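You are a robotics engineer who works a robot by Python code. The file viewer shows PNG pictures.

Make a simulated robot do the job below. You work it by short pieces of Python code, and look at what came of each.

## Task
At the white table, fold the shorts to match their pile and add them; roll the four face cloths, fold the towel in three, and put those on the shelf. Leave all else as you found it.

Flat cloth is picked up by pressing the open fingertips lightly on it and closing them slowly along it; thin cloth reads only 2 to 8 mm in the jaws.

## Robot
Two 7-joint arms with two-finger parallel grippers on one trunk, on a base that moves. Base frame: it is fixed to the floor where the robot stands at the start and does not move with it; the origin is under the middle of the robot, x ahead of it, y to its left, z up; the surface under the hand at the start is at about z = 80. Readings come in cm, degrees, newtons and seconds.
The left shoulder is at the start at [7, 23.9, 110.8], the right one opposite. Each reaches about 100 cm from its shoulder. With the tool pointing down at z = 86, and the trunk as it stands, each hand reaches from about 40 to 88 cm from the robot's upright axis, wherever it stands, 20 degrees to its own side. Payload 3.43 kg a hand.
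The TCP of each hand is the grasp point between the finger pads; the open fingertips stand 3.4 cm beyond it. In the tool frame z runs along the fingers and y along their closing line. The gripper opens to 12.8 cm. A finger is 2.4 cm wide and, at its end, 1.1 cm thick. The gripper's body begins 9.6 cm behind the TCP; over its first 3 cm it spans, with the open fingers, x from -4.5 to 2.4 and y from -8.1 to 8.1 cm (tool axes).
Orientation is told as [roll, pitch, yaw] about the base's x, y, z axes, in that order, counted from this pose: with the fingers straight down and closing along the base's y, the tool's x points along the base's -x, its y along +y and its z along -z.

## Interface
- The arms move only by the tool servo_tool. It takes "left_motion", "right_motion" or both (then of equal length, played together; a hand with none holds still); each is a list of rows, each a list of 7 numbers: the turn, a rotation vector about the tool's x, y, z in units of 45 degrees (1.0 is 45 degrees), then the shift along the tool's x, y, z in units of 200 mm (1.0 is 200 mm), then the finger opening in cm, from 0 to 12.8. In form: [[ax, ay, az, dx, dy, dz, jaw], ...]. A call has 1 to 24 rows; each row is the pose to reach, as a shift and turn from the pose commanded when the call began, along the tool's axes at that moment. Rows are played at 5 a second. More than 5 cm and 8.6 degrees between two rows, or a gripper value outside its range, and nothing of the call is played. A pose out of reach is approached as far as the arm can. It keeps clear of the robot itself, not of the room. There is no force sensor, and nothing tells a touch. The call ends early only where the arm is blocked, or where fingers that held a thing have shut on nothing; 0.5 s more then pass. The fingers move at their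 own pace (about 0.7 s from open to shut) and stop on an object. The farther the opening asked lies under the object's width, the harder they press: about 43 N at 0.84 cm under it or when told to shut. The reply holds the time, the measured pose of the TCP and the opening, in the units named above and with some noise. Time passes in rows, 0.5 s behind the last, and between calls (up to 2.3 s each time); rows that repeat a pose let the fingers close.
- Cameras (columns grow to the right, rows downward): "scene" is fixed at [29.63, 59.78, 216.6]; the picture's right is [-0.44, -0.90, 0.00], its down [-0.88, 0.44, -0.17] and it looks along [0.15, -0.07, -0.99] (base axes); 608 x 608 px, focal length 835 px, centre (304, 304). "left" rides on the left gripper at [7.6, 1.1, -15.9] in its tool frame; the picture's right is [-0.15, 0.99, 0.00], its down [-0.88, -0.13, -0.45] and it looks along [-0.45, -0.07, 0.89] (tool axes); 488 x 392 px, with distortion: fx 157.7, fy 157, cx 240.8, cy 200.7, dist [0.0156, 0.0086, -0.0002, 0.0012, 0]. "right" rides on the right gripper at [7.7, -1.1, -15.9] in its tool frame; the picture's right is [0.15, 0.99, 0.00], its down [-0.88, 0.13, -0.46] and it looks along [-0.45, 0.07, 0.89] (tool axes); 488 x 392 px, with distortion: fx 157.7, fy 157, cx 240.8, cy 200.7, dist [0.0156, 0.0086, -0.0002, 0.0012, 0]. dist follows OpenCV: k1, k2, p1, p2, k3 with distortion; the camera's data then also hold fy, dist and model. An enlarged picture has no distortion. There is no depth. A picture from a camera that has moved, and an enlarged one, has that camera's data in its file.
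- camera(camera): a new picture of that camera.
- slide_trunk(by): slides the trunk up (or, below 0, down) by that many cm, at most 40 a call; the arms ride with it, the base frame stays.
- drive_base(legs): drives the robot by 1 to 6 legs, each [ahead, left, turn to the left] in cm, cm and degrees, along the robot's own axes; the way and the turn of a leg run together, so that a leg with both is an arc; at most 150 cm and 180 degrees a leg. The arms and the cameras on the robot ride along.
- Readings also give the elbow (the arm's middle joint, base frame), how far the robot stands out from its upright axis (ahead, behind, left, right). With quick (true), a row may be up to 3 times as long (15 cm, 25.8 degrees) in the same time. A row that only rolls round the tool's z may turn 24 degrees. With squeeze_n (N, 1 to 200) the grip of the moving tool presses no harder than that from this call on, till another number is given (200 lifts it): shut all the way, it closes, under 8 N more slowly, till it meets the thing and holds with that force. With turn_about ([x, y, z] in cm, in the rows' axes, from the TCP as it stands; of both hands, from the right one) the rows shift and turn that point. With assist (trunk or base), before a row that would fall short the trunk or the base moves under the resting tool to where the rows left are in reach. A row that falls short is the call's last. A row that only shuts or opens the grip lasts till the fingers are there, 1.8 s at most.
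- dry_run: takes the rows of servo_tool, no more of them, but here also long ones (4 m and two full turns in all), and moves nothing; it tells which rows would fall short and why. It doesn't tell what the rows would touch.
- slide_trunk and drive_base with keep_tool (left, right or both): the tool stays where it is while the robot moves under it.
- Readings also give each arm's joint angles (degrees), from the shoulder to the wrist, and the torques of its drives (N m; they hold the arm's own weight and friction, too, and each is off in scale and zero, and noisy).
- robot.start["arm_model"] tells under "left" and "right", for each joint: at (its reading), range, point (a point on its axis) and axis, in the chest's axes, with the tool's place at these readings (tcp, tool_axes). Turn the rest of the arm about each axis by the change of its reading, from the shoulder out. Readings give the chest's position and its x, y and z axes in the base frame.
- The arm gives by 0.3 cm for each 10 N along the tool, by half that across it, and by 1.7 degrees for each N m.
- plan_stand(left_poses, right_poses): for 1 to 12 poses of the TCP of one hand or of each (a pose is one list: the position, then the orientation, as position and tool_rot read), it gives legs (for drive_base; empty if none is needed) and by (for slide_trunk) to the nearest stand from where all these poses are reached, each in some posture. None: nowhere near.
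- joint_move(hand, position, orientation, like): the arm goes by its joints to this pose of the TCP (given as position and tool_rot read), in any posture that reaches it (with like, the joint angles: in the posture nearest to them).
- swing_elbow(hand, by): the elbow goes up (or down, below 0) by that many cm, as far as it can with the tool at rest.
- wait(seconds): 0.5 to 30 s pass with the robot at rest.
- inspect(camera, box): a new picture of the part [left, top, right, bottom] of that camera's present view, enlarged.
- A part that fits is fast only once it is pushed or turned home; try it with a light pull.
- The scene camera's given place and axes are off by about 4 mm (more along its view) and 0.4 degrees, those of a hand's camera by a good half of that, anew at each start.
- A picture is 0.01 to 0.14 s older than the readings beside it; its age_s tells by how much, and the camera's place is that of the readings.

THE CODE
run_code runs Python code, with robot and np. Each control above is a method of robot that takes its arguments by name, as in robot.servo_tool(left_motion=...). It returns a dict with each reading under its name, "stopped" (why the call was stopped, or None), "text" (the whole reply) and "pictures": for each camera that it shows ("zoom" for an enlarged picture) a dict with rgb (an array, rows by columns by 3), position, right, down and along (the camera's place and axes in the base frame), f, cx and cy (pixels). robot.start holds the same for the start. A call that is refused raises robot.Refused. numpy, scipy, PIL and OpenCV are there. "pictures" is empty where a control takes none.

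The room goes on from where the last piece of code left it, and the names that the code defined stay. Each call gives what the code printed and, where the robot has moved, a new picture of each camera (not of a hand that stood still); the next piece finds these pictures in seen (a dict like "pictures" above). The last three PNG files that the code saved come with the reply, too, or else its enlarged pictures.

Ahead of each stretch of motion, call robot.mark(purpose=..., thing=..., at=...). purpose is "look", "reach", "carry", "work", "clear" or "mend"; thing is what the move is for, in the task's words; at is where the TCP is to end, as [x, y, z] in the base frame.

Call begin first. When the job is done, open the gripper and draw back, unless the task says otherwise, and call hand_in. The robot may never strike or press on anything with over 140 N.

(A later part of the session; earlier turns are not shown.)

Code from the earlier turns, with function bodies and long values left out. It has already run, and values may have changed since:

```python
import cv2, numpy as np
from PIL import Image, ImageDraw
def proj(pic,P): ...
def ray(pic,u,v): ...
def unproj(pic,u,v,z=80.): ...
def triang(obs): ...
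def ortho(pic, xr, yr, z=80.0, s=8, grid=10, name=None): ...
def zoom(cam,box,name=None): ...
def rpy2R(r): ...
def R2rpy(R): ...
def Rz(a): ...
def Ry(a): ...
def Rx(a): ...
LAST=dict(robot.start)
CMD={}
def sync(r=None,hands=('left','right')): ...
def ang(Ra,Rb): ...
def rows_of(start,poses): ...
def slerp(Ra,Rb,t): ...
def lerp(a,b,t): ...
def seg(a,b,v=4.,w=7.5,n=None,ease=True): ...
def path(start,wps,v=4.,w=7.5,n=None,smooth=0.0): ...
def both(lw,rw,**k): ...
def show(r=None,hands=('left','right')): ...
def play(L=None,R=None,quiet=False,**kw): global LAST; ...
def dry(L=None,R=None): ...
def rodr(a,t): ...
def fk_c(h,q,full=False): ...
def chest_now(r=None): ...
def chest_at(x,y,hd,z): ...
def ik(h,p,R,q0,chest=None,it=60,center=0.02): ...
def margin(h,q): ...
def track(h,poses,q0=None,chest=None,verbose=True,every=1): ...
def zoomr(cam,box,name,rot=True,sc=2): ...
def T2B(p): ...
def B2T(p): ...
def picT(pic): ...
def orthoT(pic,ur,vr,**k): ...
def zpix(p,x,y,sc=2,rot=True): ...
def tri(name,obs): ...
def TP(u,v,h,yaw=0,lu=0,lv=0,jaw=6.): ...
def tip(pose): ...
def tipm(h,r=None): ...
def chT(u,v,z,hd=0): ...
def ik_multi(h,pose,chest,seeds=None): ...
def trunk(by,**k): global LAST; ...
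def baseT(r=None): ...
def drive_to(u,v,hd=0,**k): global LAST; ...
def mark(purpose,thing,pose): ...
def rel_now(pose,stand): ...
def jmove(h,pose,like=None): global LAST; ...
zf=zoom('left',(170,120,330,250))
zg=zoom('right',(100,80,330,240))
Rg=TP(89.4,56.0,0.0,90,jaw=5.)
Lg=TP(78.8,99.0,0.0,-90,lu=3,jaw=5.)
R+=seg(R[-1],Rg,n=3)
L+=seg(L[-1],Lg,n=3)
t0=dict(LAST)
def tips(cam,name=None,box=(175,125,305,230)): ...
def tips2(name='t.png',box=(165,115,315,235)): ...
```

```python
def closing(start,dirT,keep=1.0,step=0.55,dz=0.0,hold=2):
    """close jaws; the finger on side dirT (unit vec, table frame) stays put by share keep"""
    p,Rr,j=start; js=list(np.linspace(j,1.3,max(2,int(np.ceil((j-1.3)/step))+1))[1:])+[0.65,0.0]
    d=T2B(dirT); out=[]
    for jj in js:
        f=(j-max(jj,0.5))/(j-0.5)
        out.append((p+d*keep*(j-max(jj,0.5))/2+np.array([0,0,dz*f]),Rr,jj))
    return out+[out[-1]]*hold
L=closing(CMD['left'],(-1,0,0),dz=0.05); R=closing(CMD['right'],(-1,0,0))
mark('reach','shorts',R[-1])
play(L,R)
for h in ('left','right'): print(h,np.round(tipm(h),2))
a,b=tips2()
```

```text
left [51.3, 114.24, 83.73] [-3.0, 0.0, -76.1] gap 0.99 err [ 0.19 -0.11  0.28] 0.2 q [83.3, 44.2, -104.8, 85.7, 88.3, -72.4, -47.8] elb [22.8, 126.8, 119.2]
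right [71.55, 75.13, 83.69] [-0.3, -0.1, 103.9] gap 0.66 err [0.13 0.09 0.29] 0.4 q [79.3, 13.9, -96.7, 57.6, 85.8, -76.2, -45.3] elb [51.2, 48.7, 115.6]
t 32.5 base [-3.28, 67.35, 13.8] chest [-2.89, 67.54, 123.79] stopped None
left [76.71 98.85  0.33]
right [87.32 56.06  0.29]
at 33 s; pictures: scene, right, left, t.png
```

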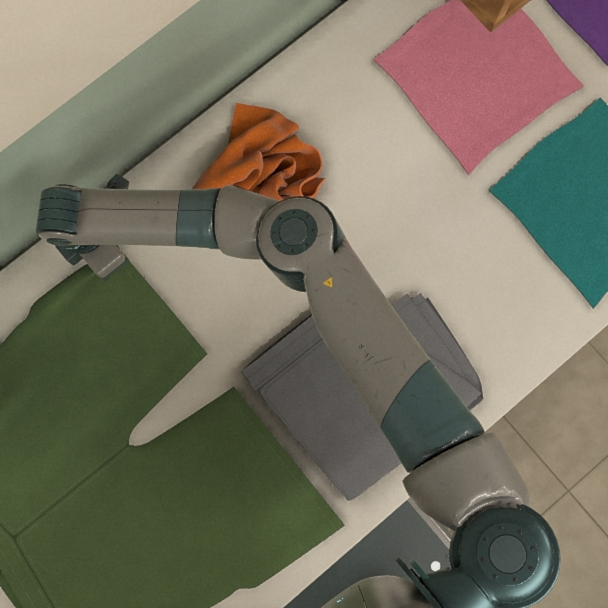

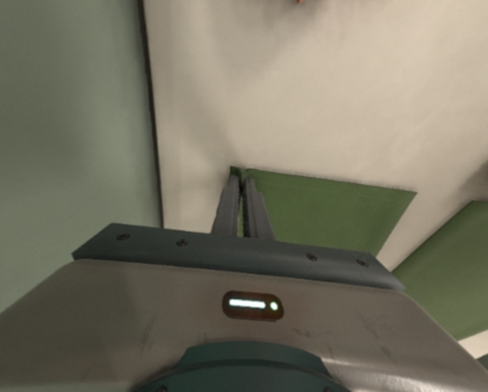

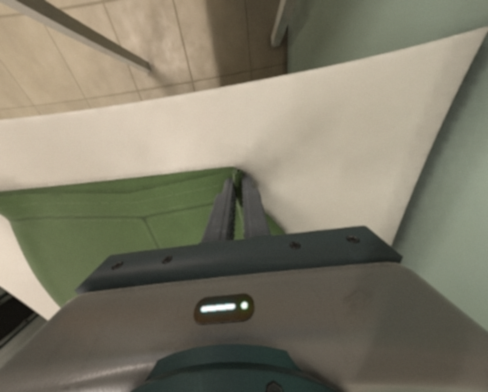

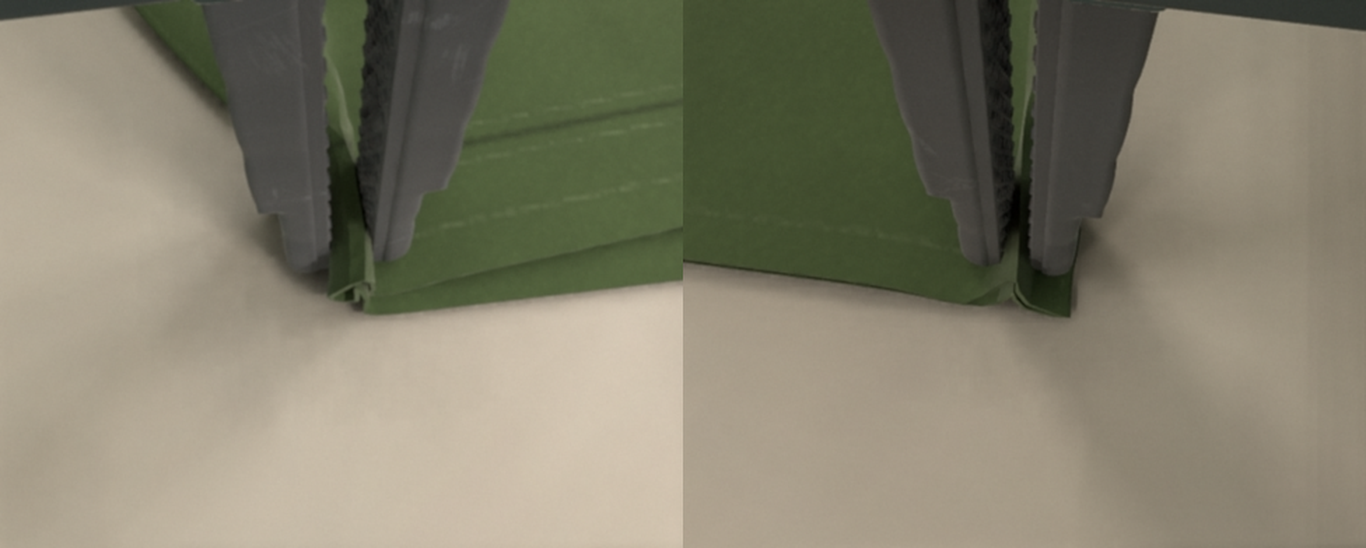

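```python
R=path(CMD['right'],[TP(85.5,56.0,6,90,lu=-2,jaw=0),TP(80,56.3,15,90,lu=-6,jaw=0),TP(72,56.6,21,90,lu=-10,jaw=0)],n=13,smooth=3)
L=path(CMD['left'],[TP(75.7,99.0,3,-90,lu=0,jaw=0),TP(74.2,98.9,6.5,-90,lu=-5,jaw=0),TP(72,98.7,9.5,-90,lu=-10,jaw=0)],n=13,smooth=2)
d=dry(L,R)
mark('work','shorts',TP(34.7,56,1.2,90,lu=-30))
play(L,R)
```

```text
every row is in reach
left [45.99, 112.73, 92.89] [9.9, 0.0, -76.2] gap 0.48 err [-0.03 -0.07  0.04] 0.1 q [90.9, 56.6, -103.1, 112.6, 76.7, -73.0, -31.3] elb [15.2, 131.5, 123.4]
right [55.97, 71.87, 104.33] [-9.9, 0.1, 103.8] gap 0.62 err [-0.01 -0.03 -0.02] 0.2 q [97.4, 29.8, -93.3, 110.8, 86.1, -86.5, -8.9] elb [50.9, 36.9, 128.6]
t 36.1 base [-3.28, 67.35, 13.8] chest [-2.89, 67.52, 123.72] stopped None
at 36 s; pictures: scene, right, left
```

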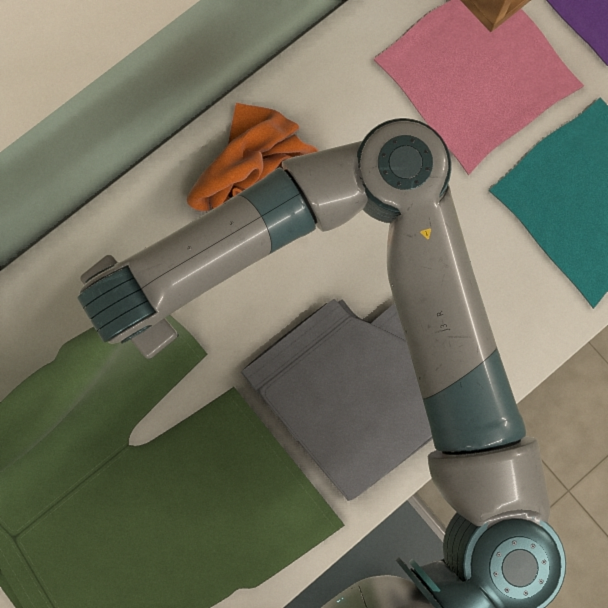

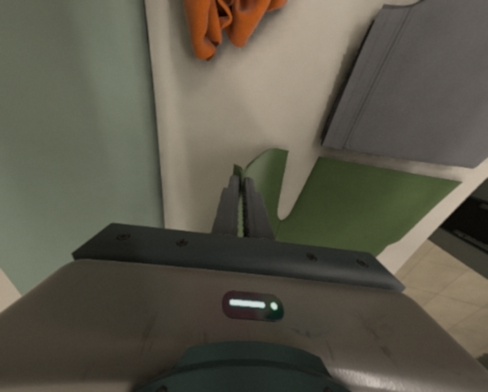

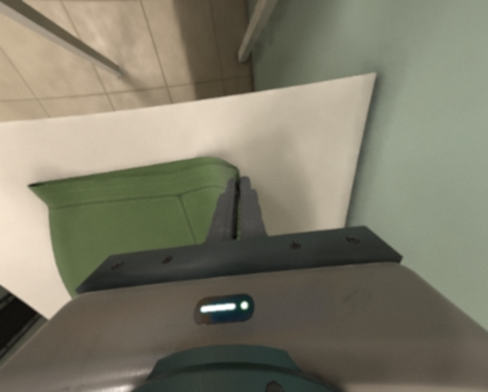

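```python
b=baseT(); drive_to(b[0]-23,b[1],b[2])
for h in ('left','right'): print(h,np.round(tipm(h),2))
a,b=tips2(box=(120,80,400,260))
```

```text
left [23.6, 107.29, 92.82] [9.9, 0.0, -76.1] gap 0.48 err [0. 0. 0.] 0.0 q [90.8, 56.5, -103.1, 112.5, 76.8, -73.0, -31.4] elb [-7.3, 126.0, 123.4]
right [33.61, 66.45, 104.26] [-9.8, 0.1, 103.8] gap 0.61 err [0. 0. 0.] 0.0 q [97.4, 29.8, -93.3, 110.7, 86.1, -86.5, -8.9] elb [28.5, 31.4, 128.6]
t 39.0 base [-25.79, 61.55, 14.1] chest [-25.27, 62.03, 123.72] stopped None
baseT [-10.5  65.9   0.4]
left [48.91 98.66  9.47]
right [48.96 56.6  20.91]
at 39 s; pictures: scene, right, left, t.png
```

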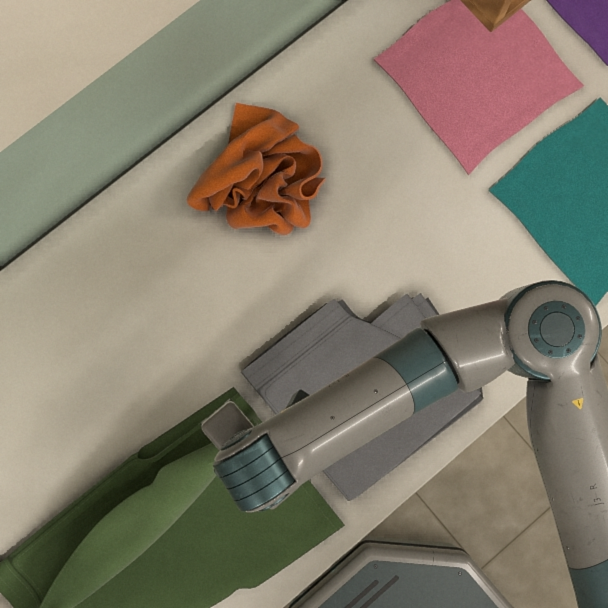

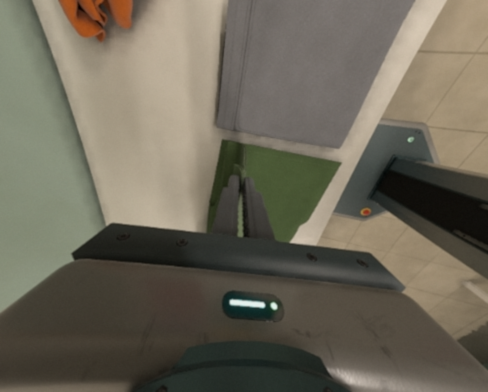

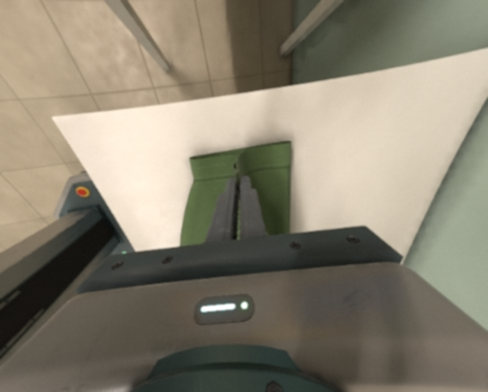

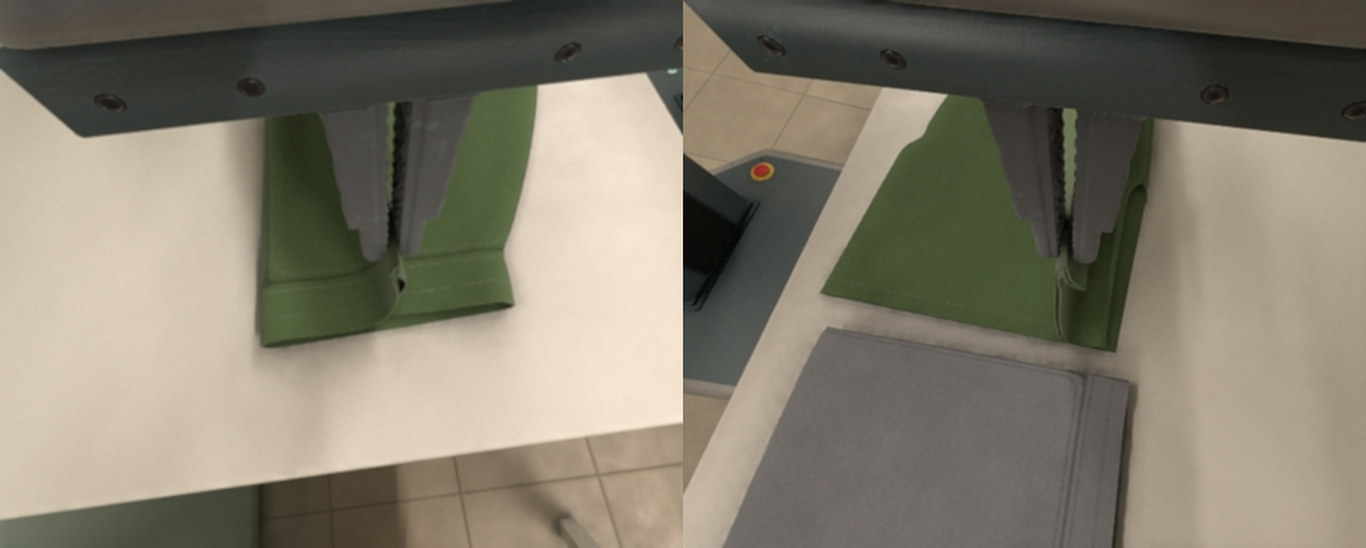

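```python
zs=zoom('scene',(0,330,360,608))
orthoT(zs,(20,70),(45,108),name='o1.png',s=14,grid=5)
orthoT(a,(30,70),(80,110),name='o2.png',s=18,grid=5)
```

```text
at 39 s; pictures: o1.png, o2.png
```

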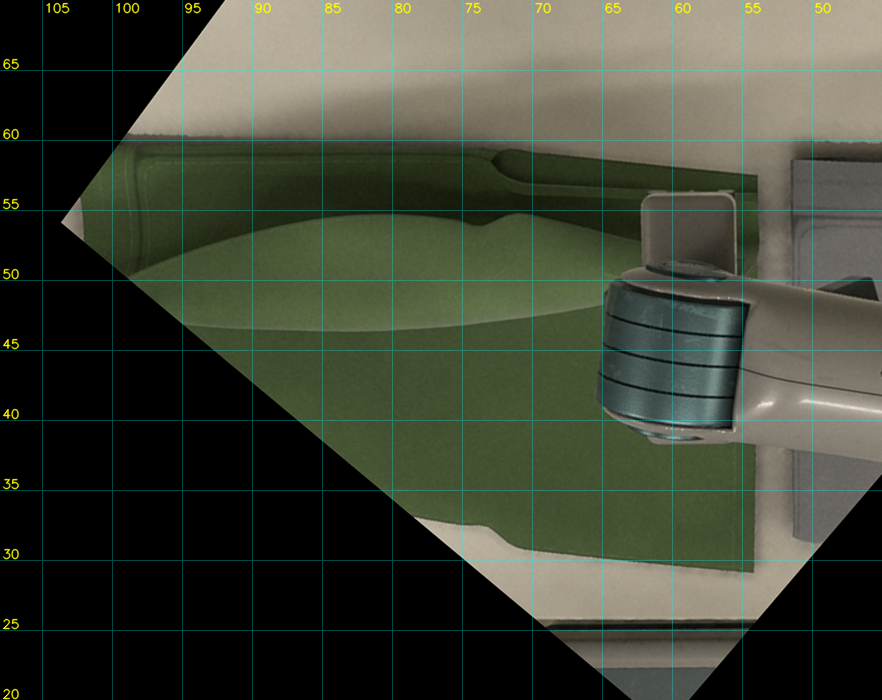

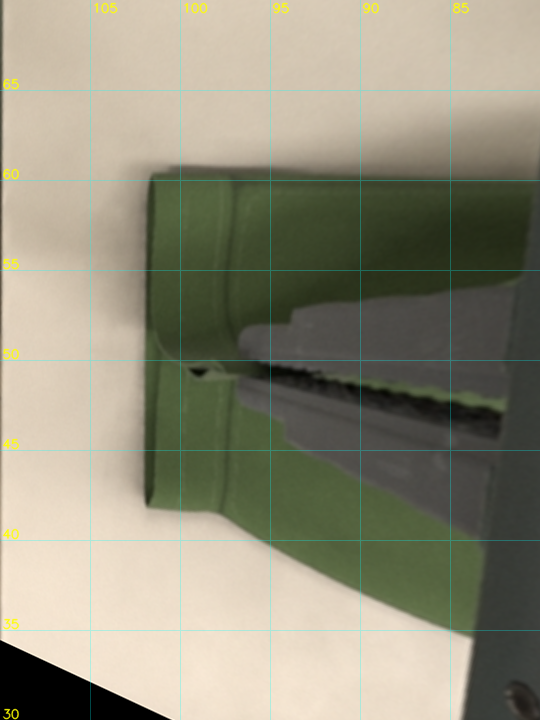

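```python
for h in CMD: CMD[h]=(CMD[h][0],CMD[h][1],0.)
R=path(CMD['right'],[TP(42,56.5,14,90,lu=-18,jaw=0),TP(36.3,56.4,6.5,90,lu=-26,jaw=0),TP(34.0,56.4,1.8,90,lu=-30,jaw=0)],n=12,smooth=3)
L=path(CMD['left'],[TP(47,98.8,6.8,-90,lu=-20,jaw=0),TP(45.6,99,4,-90,lu=-30,jaw=0),TP(45.0,99,1.9,-90,lu=-35,jaw=0)],n=12,smooth=2)
d=dry(L,R)
if 'short' not in d['text']:
    play(L,R)
    a,b=tips2(box=(120,80,400,260))
```

```text
every row is in reach
left [18.34, 106.39, 84.76] [35.0, 0.0, -76.3] gap 0.48 err [-0.05  0.01  0.07] 0.0 q [72.4, 65.0, -106.1, 130.3, 25.1, -64.0, -4.5] elb [-14.5, 127.8, 116.5]
right [17.96, 62.47, 84.78] [-30.0, -0.1, 103.8] gap 0.42 err [-0.07  0.03  0.04] 0.1 q [74.6, 25.6, -115.0, 140.8, 30.5, -97.6, 30.9] elb [27.5, 33.9, 111.8]
t 42.4 base [-25.78, 61.56, 14.1] chest [-25.45, 62.02, 123.69] stopped None
at 43 s; pictures: scene, right, left, t.png
```

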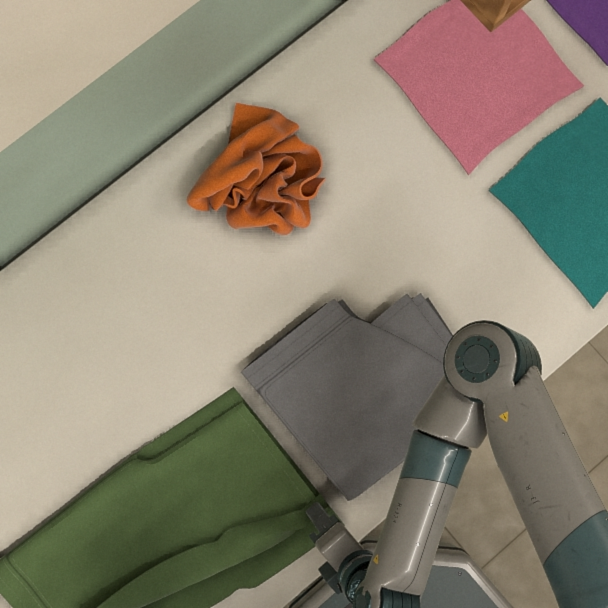

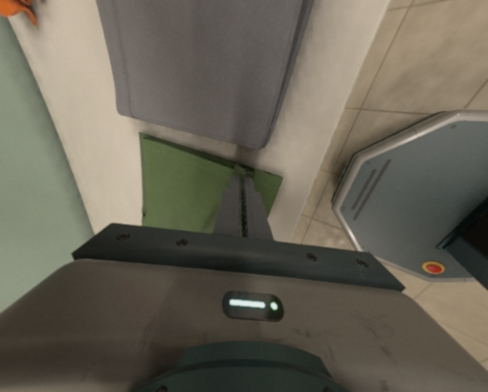

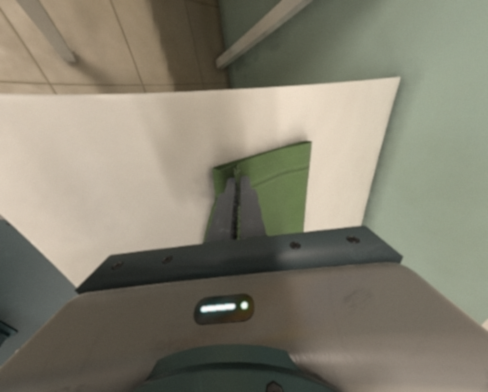

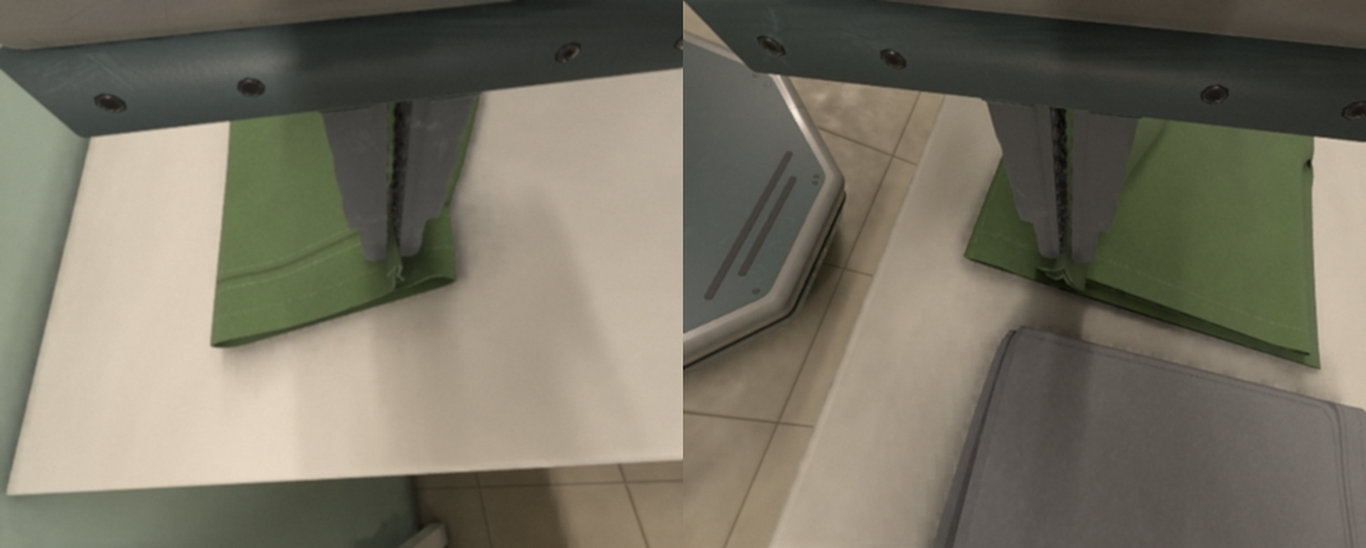

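```python
R=seg(CMD['right'],TP(34.8,56.4,2.2,90,lu=-28,jaw=2.6),n=3,ease=False)
L=seg(CMD['left'],TP(45.8,99,2.4,-90,lu=-33,jaw=2.6),n=3,ease=False)
R+=path(R[-1],[TP(31,56.4,1.9,90,lu=-15,jaw=2.6),TP(27.5,56.4,1.9,90,lu=-8,jaw=2.6),TP(28,57,7,90,lu=-3,jaw=4)],n=10,smooth=1)
L+=path(L[-1],[TP(42,99,2.1,-90,lu=-20,jaw=2.6),TP(38.5,99,2.1,-90,lu=-12,jaw=2.6),TP(38,99,7,-90,lu=-5,jaw=4)],n=10,smooth=1)
d=dry(L,R)
if 'short' not in d['text']:
    mark('clear','shorts',R[-1])
    play(L,R)
    a,b=tips2(box=(120,80,400,260))
```

```text
every row is in reach
left [13.18, 105.14, 90.44] [5.0, -0.2, -76.4] gap 3.98 err [-0.02  0.03  0.05] 0.2 q [88.2, 63.6, -104.9, 126.9, 74.5, -75.0, -24.5] elb [-12.4, 127.8, 122.2]
right [13.46, 61.99, 90.41] [-3.3, -0.2, 103.8] gap 4.02 err [-0.08  0.02  0.01] 0.4 q [82.9, 28.6, -102.1, 138.7, 70.8, -85.6, 21.8] elb [28.6, 32.3, 118.2]
t 45.7 base [-25.79, 61.55, 14.1] chest [-25.42, 62.01, 123.68] stopped None
at 46 s; pictures: scene, right, left, t.png
```

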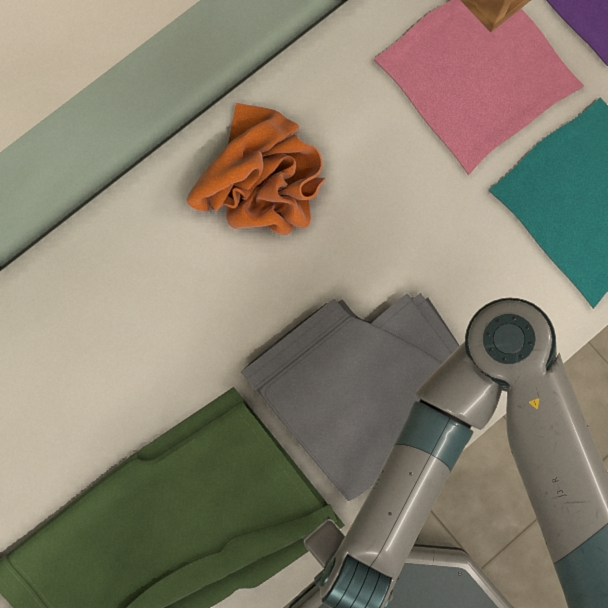

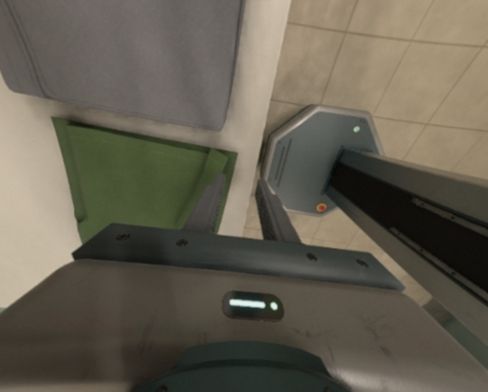

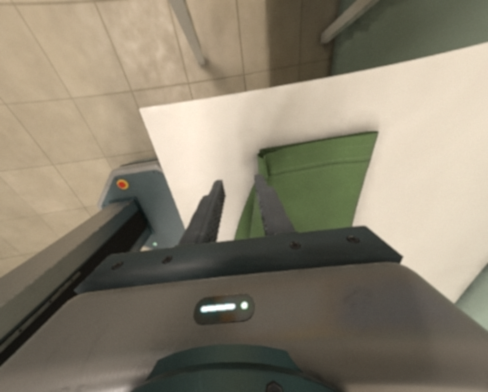

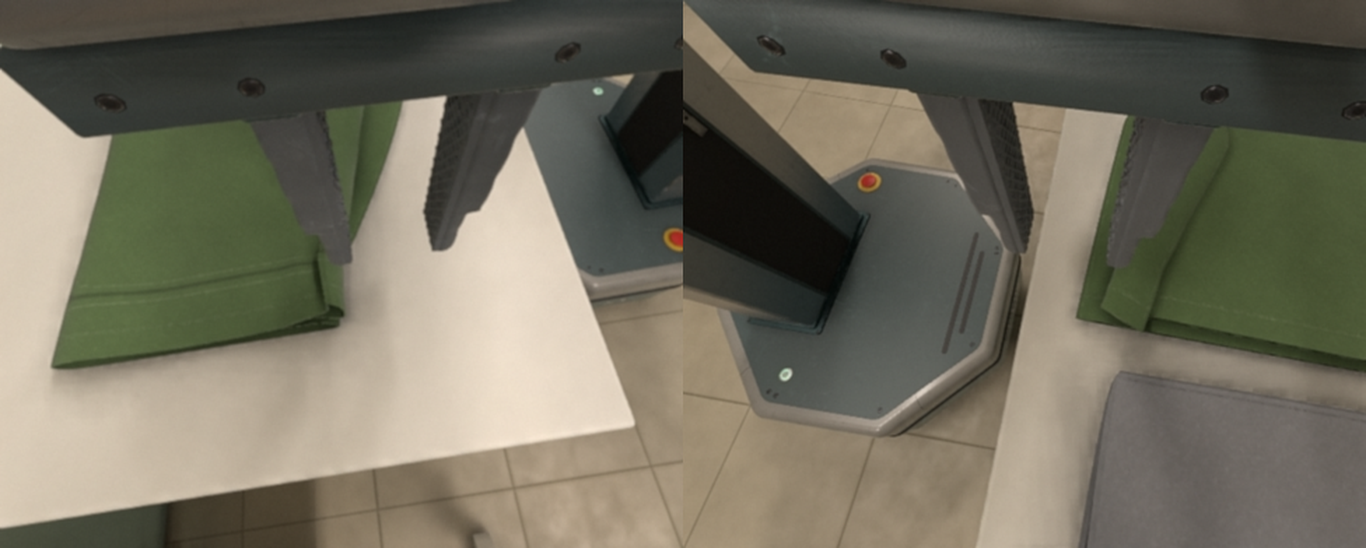

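```python
zs=zoom('scene',(0,330,360,608))
orthoT(zs,(20,70),(45,108),name='o1.png',s=14,grid=5)
b=zoom('right',(30,90,280,260)); a=zoom('left',(200,100,400,260))
orthoT(b,(22,65),(48,75),z=80.6,name='o2.png',s=20,grid=5)
orthoT(a,(28,65),(80,108),z=80.6,name='o3.png',s=20,grid=5)
```

```text
at 46 s; pictures: o1.png, o2.png, o3.png
```

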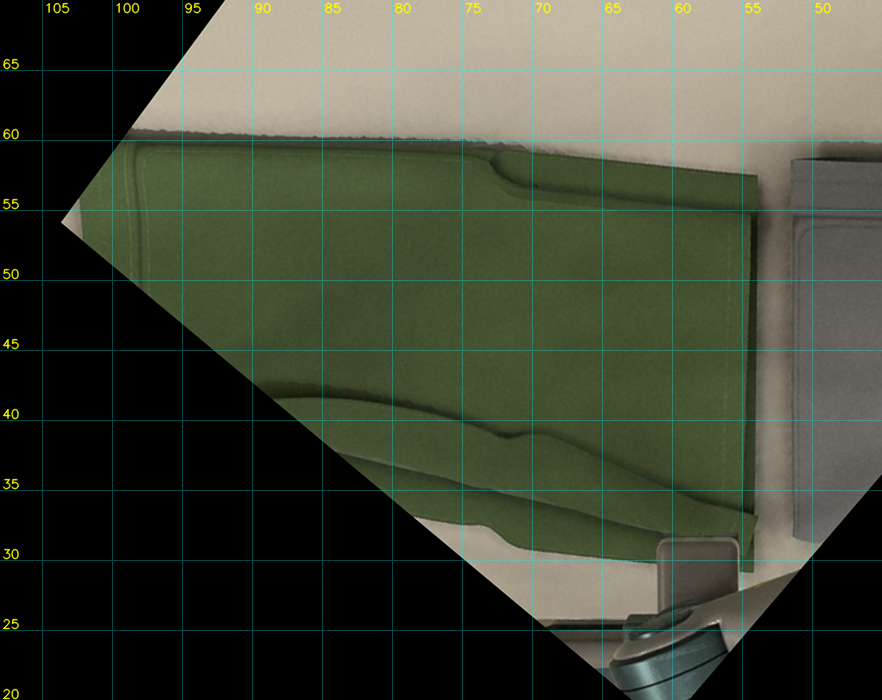

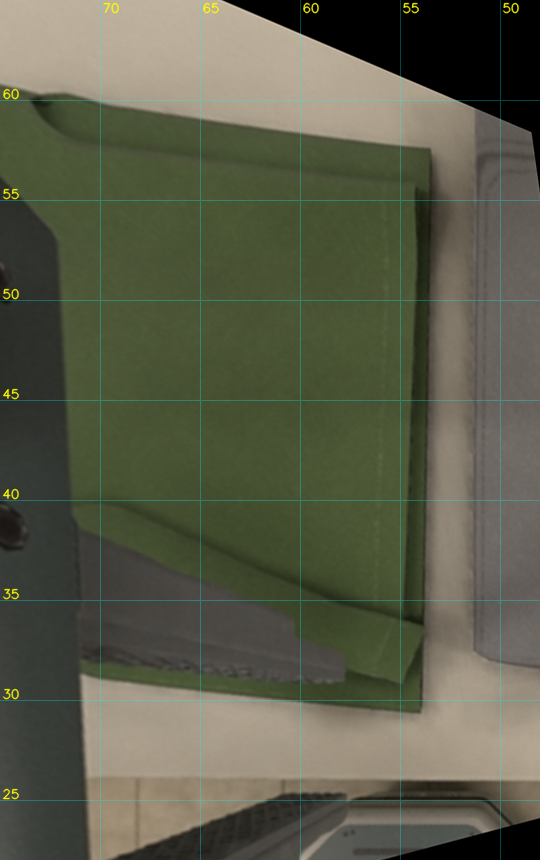

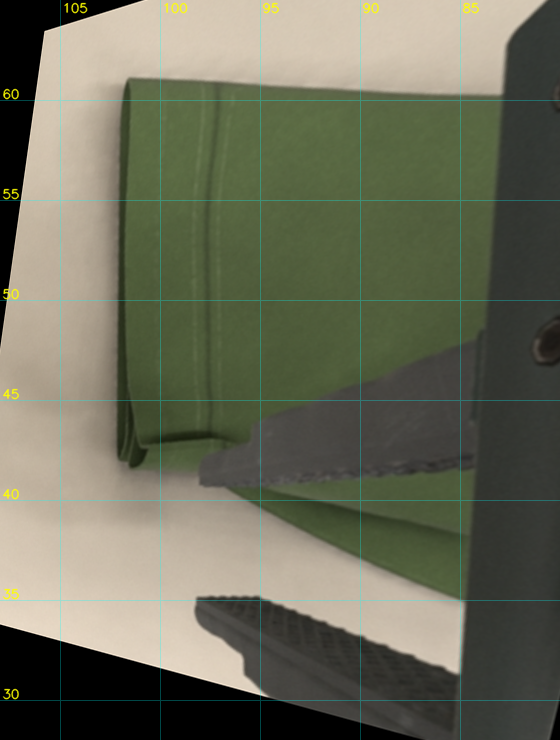

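```python
yw=-13
R=path(CMD['right'],[TP(40,62,7,20,jaw=10),TP(42.0,64.5,3,yw,jaw=10.4),TP(42.0,64.5,0.95,yw,jaw=10.4)],smooth=2)
L=path(CMD['left'],[TP(44,88,7,-30,jaw=10),TP(45.5,86.5,3,-5,jaw=10.4),TP(45.5,86.5,0.95,-5,jaw=10.4)],smooth=2,n=len(R))
R2=seg(R[-1],TP(27.0,66.5,0.95,yw,jaw=10.4),v=1.2); L2=seg(L[-1],TP(30.5,88.5,0.95,-5,jaw=10.4),n=len(R2))
d=dry(L+L2,R+R2)
if 'short' not in d['text']:
    mark('mend','shorts',R[-1])
    play(L,R)
    for h in ('left','right'): print(h,np.round(tipm(h),2))
    a,b=tips2(box=(140,100,350,250))
```

```text
every row is in reach
left [23.66, 94.82, 84.35] [0.3, 0.0, 8.4] gap 10.38 err [-0.07  0.01 -0.  ] 0.4 q [80.1, 40.5, -101.0, 107.6, 76.8, -76.1, 64.1] elb [2.2, 119.5, 117.2]
right [25.52, 72.67, 84.44] [0.3, 0.0, 0.6] gap 10.42 err [-0.02  0.06  0.09] 0.3 q [73.1, 19.5, -92.7, 104.8, 72.1, -85.8, 99.5] elb [27.9, 38.8, 111.6]
t 50.2 base [-25.78, 61.55, 14.1] chest [-25.31, 62.01, 123.69] stopped None
left [45.43 86.54  0.95]
right [42.   64.58  1.04]
at 50 s; pictures: scene, right, left, t.png
```

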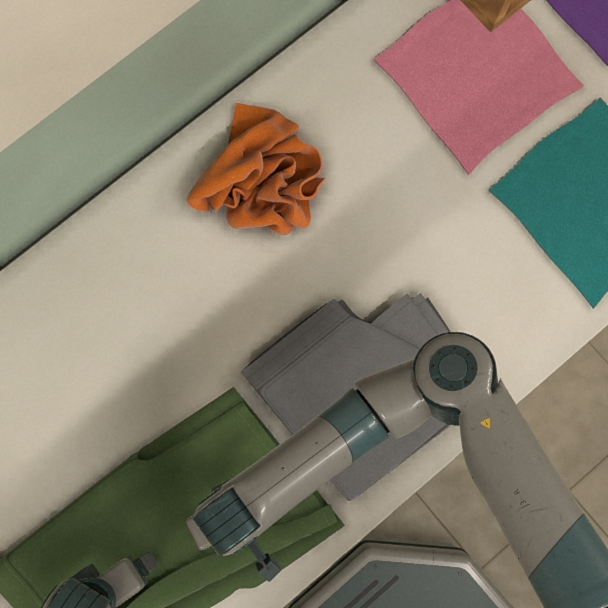

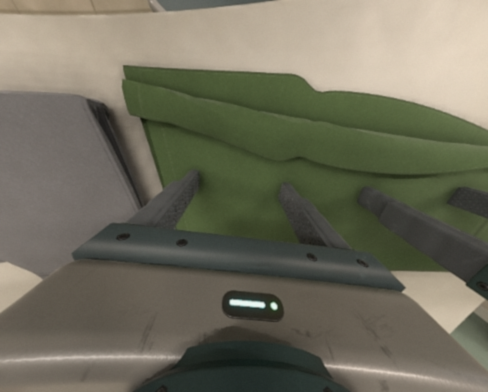

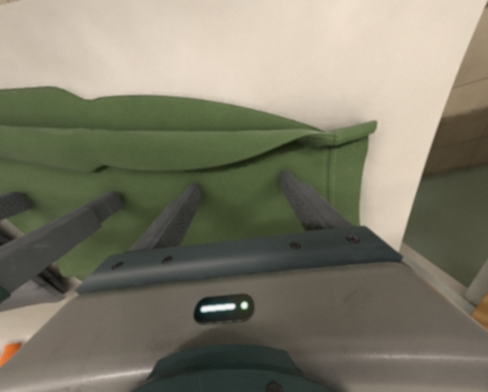

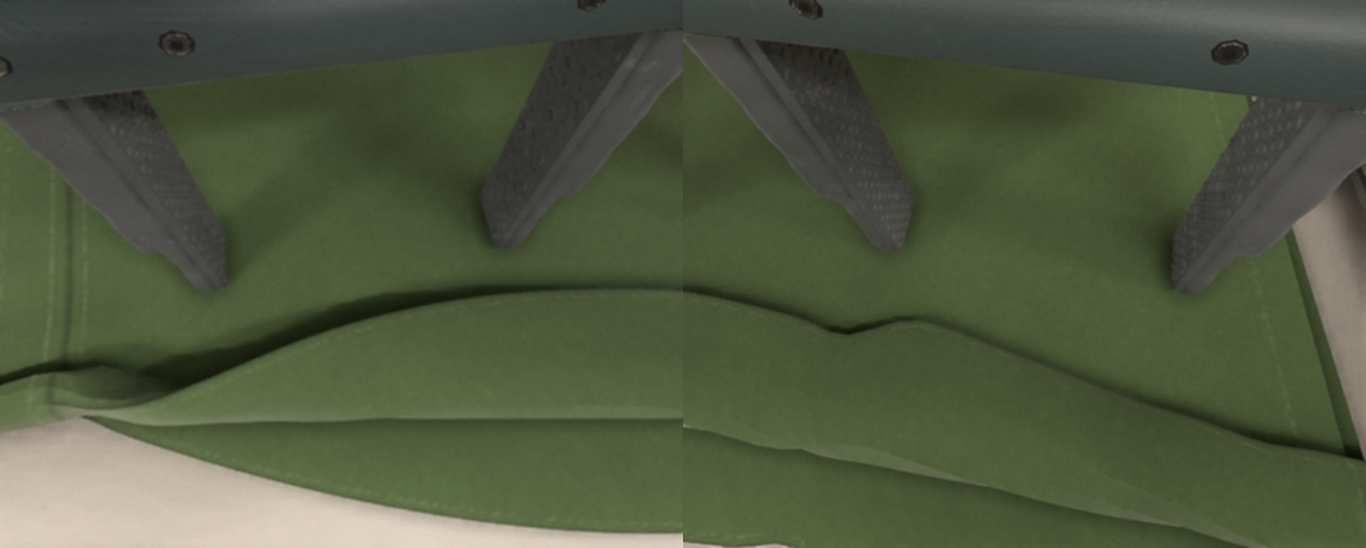

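```python
R2=path(CMD['right'],[TP(40.5,64.7,1.15,yw,jaw=10.4),TP(34.0,65.5,1.15,yw,jaw=10.4)],v=1.2); L2=path(CMD['left'],[TP(44,86.7,1.15,-5,jaw=10.4),TP(37.5,87.5,1.15,-5,jaw=10.4)],n=len(R2))
play(L2,R2)
a,b=tips2(box=(110,90,380,260))
```

```text
left [15.69, 93.96, 84.57] [0.3, -0.1, 8.3] gap 10.38 err [-0.03  0.07  0.02] 0.5 q [78.2, 46.1, -101.7, 122.2, 71.5, -77.8, 73.6] elb [-1.3, 122.0, 116.6]
right [17.56, 71.77, 84.65] [0.3, -0.1, 0.6] gap 10.42 err [0.03 0.08 0.1 ] 0.3 q [71.3, 18.7, -94.4, 116.9, 69.0, -88.6, 112.3] elb [27.4, 39.3, 110.2]
t 52.3 base [-25.78, 61.55, 14.1] chest [-25.38, 62.01, 123.81] stopped None
at 52 s; pictures: scene, right, left, t.png
```

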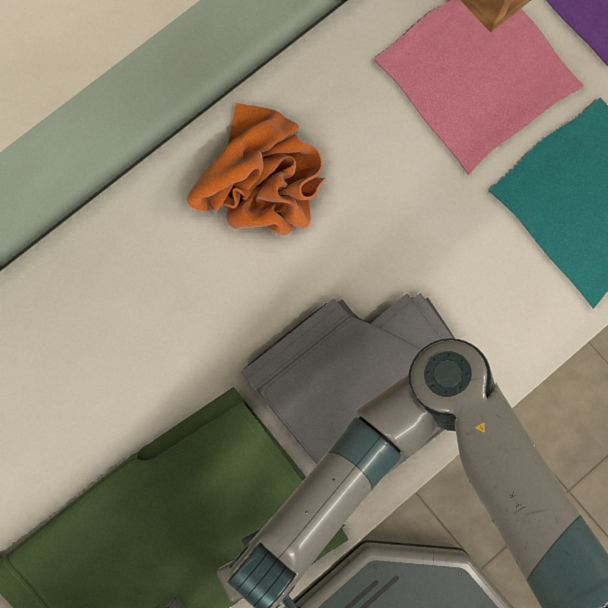

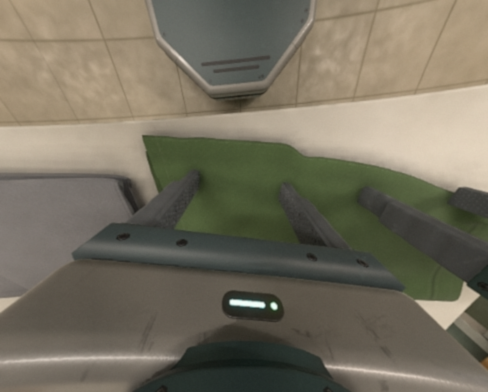

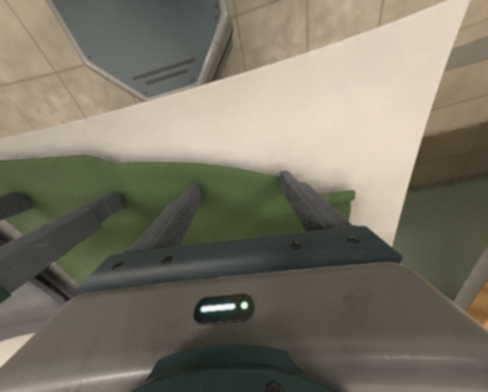

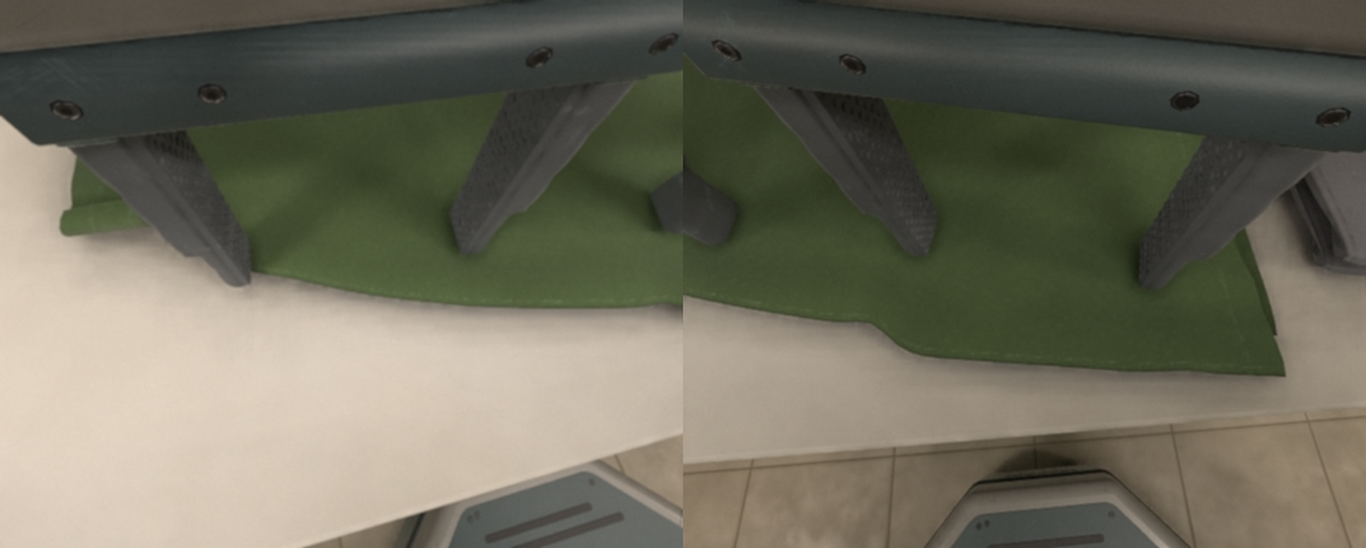

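```python
qL=LAST['left_joint angles']; qR=LAST['right_joint angles']
for (ub,vb) in ((-10,86),(-6,86),(-6,90)):
    ch=chT(ub,vb,123.8); print('stand',ub,vb)
    print(' R',ik_multi('right',TP(44.5,99,0,0,lu=-8),ch,[qR])[0])
    print(' L',ik_multi('left',TP(58,99,0,0,lu=10),ch,[qL])[0])
for (ub,vb) in ((-10,60),(-6,60),(-6,56)):
    ch=chT(ub,vb,123.8); print('stand',ub,vb)
    print(' R',ik_multi('right',TP(44.5,51,3,0,lu=-8,lv=-10),ch,[qR])[0])
    print(' L',ik_multi('left',TP(58,51,3,0,lu=10,lv=-10),ch,[qL])[0])
    print(' R G3',ik_multi('right',TP(35,71,0,0),ch,[qR])[0])
    print(' L G3',ik_multi('left',TP(57,71,0,0),ch,[qL])[0])
```

```text
stand -10 86
 R (np.float64(0.0), array([ 74.,  -1., -96.,  87.,  66., -83.,  91.]), (22, 2), array([ 38.,  66., 112.]))
 L (np.float64(0.0), array([ 76.,  18., -92.,  62.,  88., -86.,  44.]), (29, 6), array([ 37., 120., 114.]))
stand -6 86
 R (np.float64(0.0), array([ 74.,  -1., -98.,  94.,  65., -84.,  98.]), (22, 2), array([ 42.,  66., 112.]))
 L (np.float64(0.0), array([ 76.,  23., -93.,  74.,  88., -84.,  51.]), (31, 6), array([ 40., 123., 114.]))
stand -6 90
 R (np.float64(0.0), array([ 74.,   5., -99., 100.,  65., -84.,  98.]), (28, 2), array([ 42.,  66., 112.]))
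 L (np.float64(0.0), array([ 76.,  18., -93.,  71.,  88., -84.,  54.]), (31, 6), array([ 41., 124., 114.]))
stand -10 60
 R (np.float64(0.0), array([ 70.,  35., -88., 114.,  65., -77.,  80.]), (30, 4), array([ 31.,  14., 112.]))
 L (np.float64(0.6), array([ 77., -22., -90.,  16.,  81., -94.,  38.]), (1, 2), array([ 34.,  65., 116.]))
 R G3 (np.float64(0.0), array([ 74.,   2., -99., 100.,  73., -83., 100.]), (25, 2), array([ 38.,  38., 112.]))
 L G3 (np.float64(0.0), array([ 75.,  22., -91.,  78.,  78., -81.,  57.]), (34, 6), array([ 36.,  97., 113.]))
stand -6 60
 R (np.float64(0.0), array([ 70.,  36., -90., 121.,  63., -78.,  86.]), (23, 4), array([ 35.,  13., 111.]))
 L (np.float64(0.0), array([ 78., -12., -95.,  41.,  87., -94.,  55.]), (11, 2), array([ 41.,  71., 115.]))
 R G3 (np.float64(0.0), array([  74.,    1., -101.,  106.,   72.,  -84.,  107.]), (24, 2), array([ 42.,  38., 111.]))
 L G3 (np.float64(0.0), array([ 75.,  25., -92.,  87.,  77., -81.,  63.]), (34, 6), array([ 39.,  99., 113.]))
stand -6 56
 R (np.float64(0.0), array([ 71.,  31., -91., 119.,  62., -79.,  90.]), (25, 4), array([ 37.,  13., 111.]))
 L (np.float64(0.0), array([ 80.,  -6., -98.,  51.,  90., -92.,  57.]), (17, 2), array([ 42.,  72., 116.]))
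 R G3 (np.float64(0.0), array([  73.,   -4., -100.,  100.,   72.,  -85.,  106.]), (19, 2), array([ 41.,  38., 111.]))
 L G3 (np.float64(0.0), array([ 74.,  30., -92.,  89.,  77., -80.,  60.]), (35, 6), array([ 38.,  98., 113.]))
at 52 s; pictures: none, as the robot has not moved
```

```python
st=(-6,86,0.4)
Lp=rel_now(TP(58,99.0,6,0,lu=10,jaw=5.5),st); Rp=rel_now(TP(44.5,99.0,6,0,lu=-8,jaw=5.5),st)
L=path(CMD['left'],[TP(41,87,5.5,-4,lu=2,jaw=8),Lp],smooth=2,n=10); R=path(CMD['right'],[TP(34,65.5,4.5,yw,jaw=9),TP(35,68,6,-8,lu=-4,jaw=6),Rp],smooth=2,n=10)
d=dry(L,R)
if 'short' not in d['text']:
    mark('reach','shorts',TP(44.5,99,0))
    play(L,R); drive_to(*st)
    for h in ('left','right'): print(h,np.round(tipm(h),2))
    b=zoom('right',(60,60,400,270)); a=zoom('left',(100,20,400,260))
    orthoT(b,(25,65),(60,108),z=80.6,name='o2.png',s=18,grid=5)
    orthoT(a,(35,68),(70,108),z=80.6,name='o3.png',s=18,grid=5)
```

```text
every row is in reach
left [33.86, 89.55, 89.36] [0.1, 9.8, 13.5] gap 5.47 err [-0.03  0.07  0.01] 0.3 q [83.7, 24.1, -96.5, 80.1, 93.7, -85.5, 55.4] elb [10.8, 110.4, 119.0]
right [19.71, 86.06, 89.41] [-0.1, -8.0, 13.6] gap 5.62 err [-0.03  0.03  0.04] 0.2 q [77.8, 0.4, -93.5, 99.8, 69.3, -90.1, 100.3] elb [26.6, 53.0, 114.6]
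t 55.6 base [-25.78, 61.55, 14.1] chest [-25.28, 62.04, 123.79] stopped None
left [33.64, 110.3, 89.32] [0.0, 9.8, 13.4] gap 5.47 err [0. 0. 0.] 0.0 q [83.7, 24.1, -96.5, 80.1, 93.7, -85.5, 55.4] elb [10.6, 131.1, 119.0]
right [19.51, 106.75, 89.39] [-0.2, -7.9, 13.5] gap 5.62 err [0. 0. 0.] 0.0 q [77.8, 0.5, -93.5, 99.9, 69.3, -90.1, 100.2] elb [26.4, 73.7, 114.6]
t 57.7 base [-26.36, 82.48, 13.8] chest [-25.53, 82.86, 123.78] stopped None
baseT [-6.1 86.4  0.1]
left [58.22 99.2   5.97]
right [44.69 99.08  6.02]
at 58 s; pictures: scene, right, left, o2.png, o3.png
```

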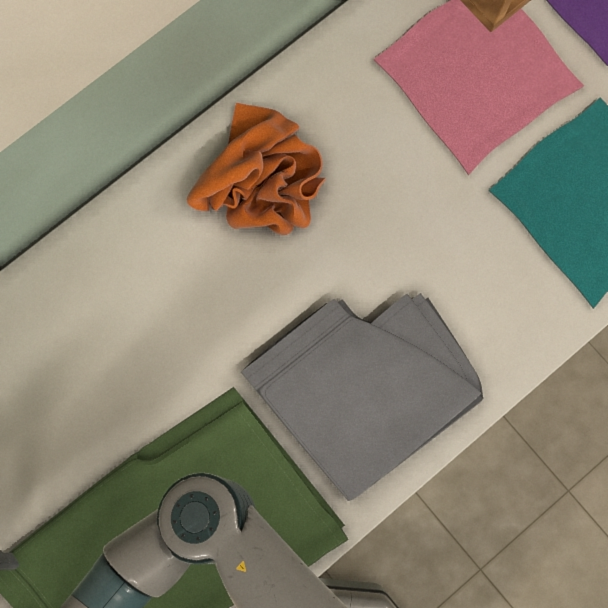

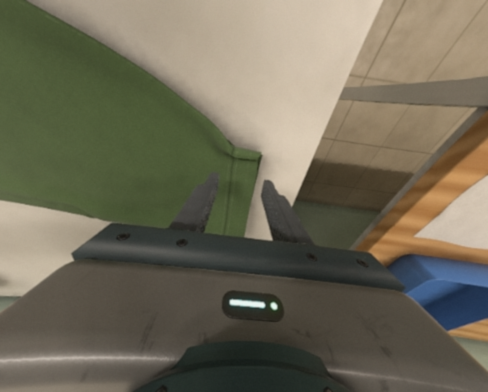

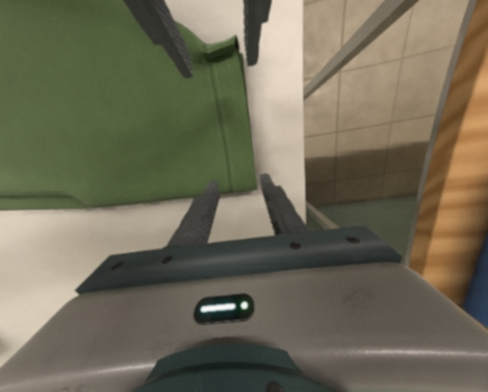

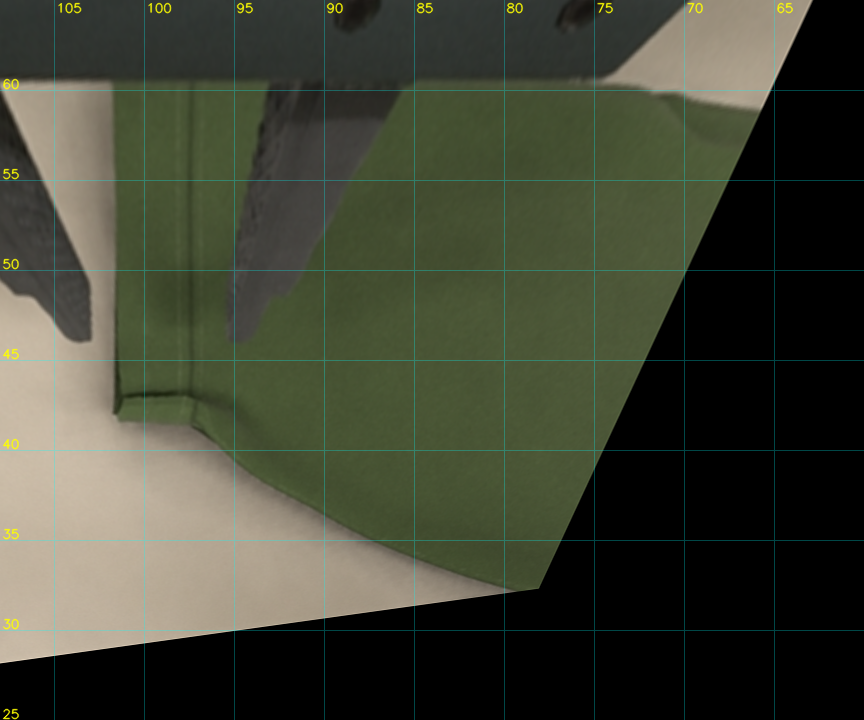

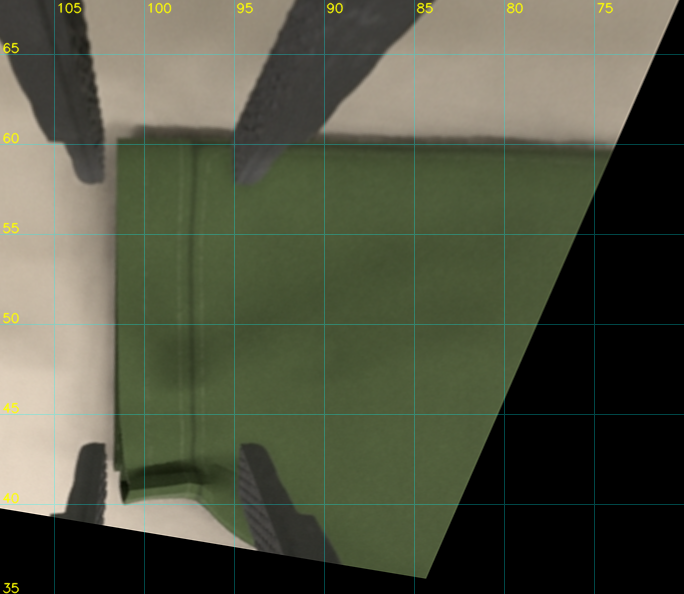

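```python
a=zoom('left',(185,20,275,92)); b=zoom('right',(205,120,295,192))
im=np.hstack([a['rgb'][::-1,::-1],b['rgb'][::-1,::-1]]); Image.fromarray(im).resize((1366,548),Image.LANCZOS).save('t.png')
```

```text
at 58 s; pictures: t.png
```

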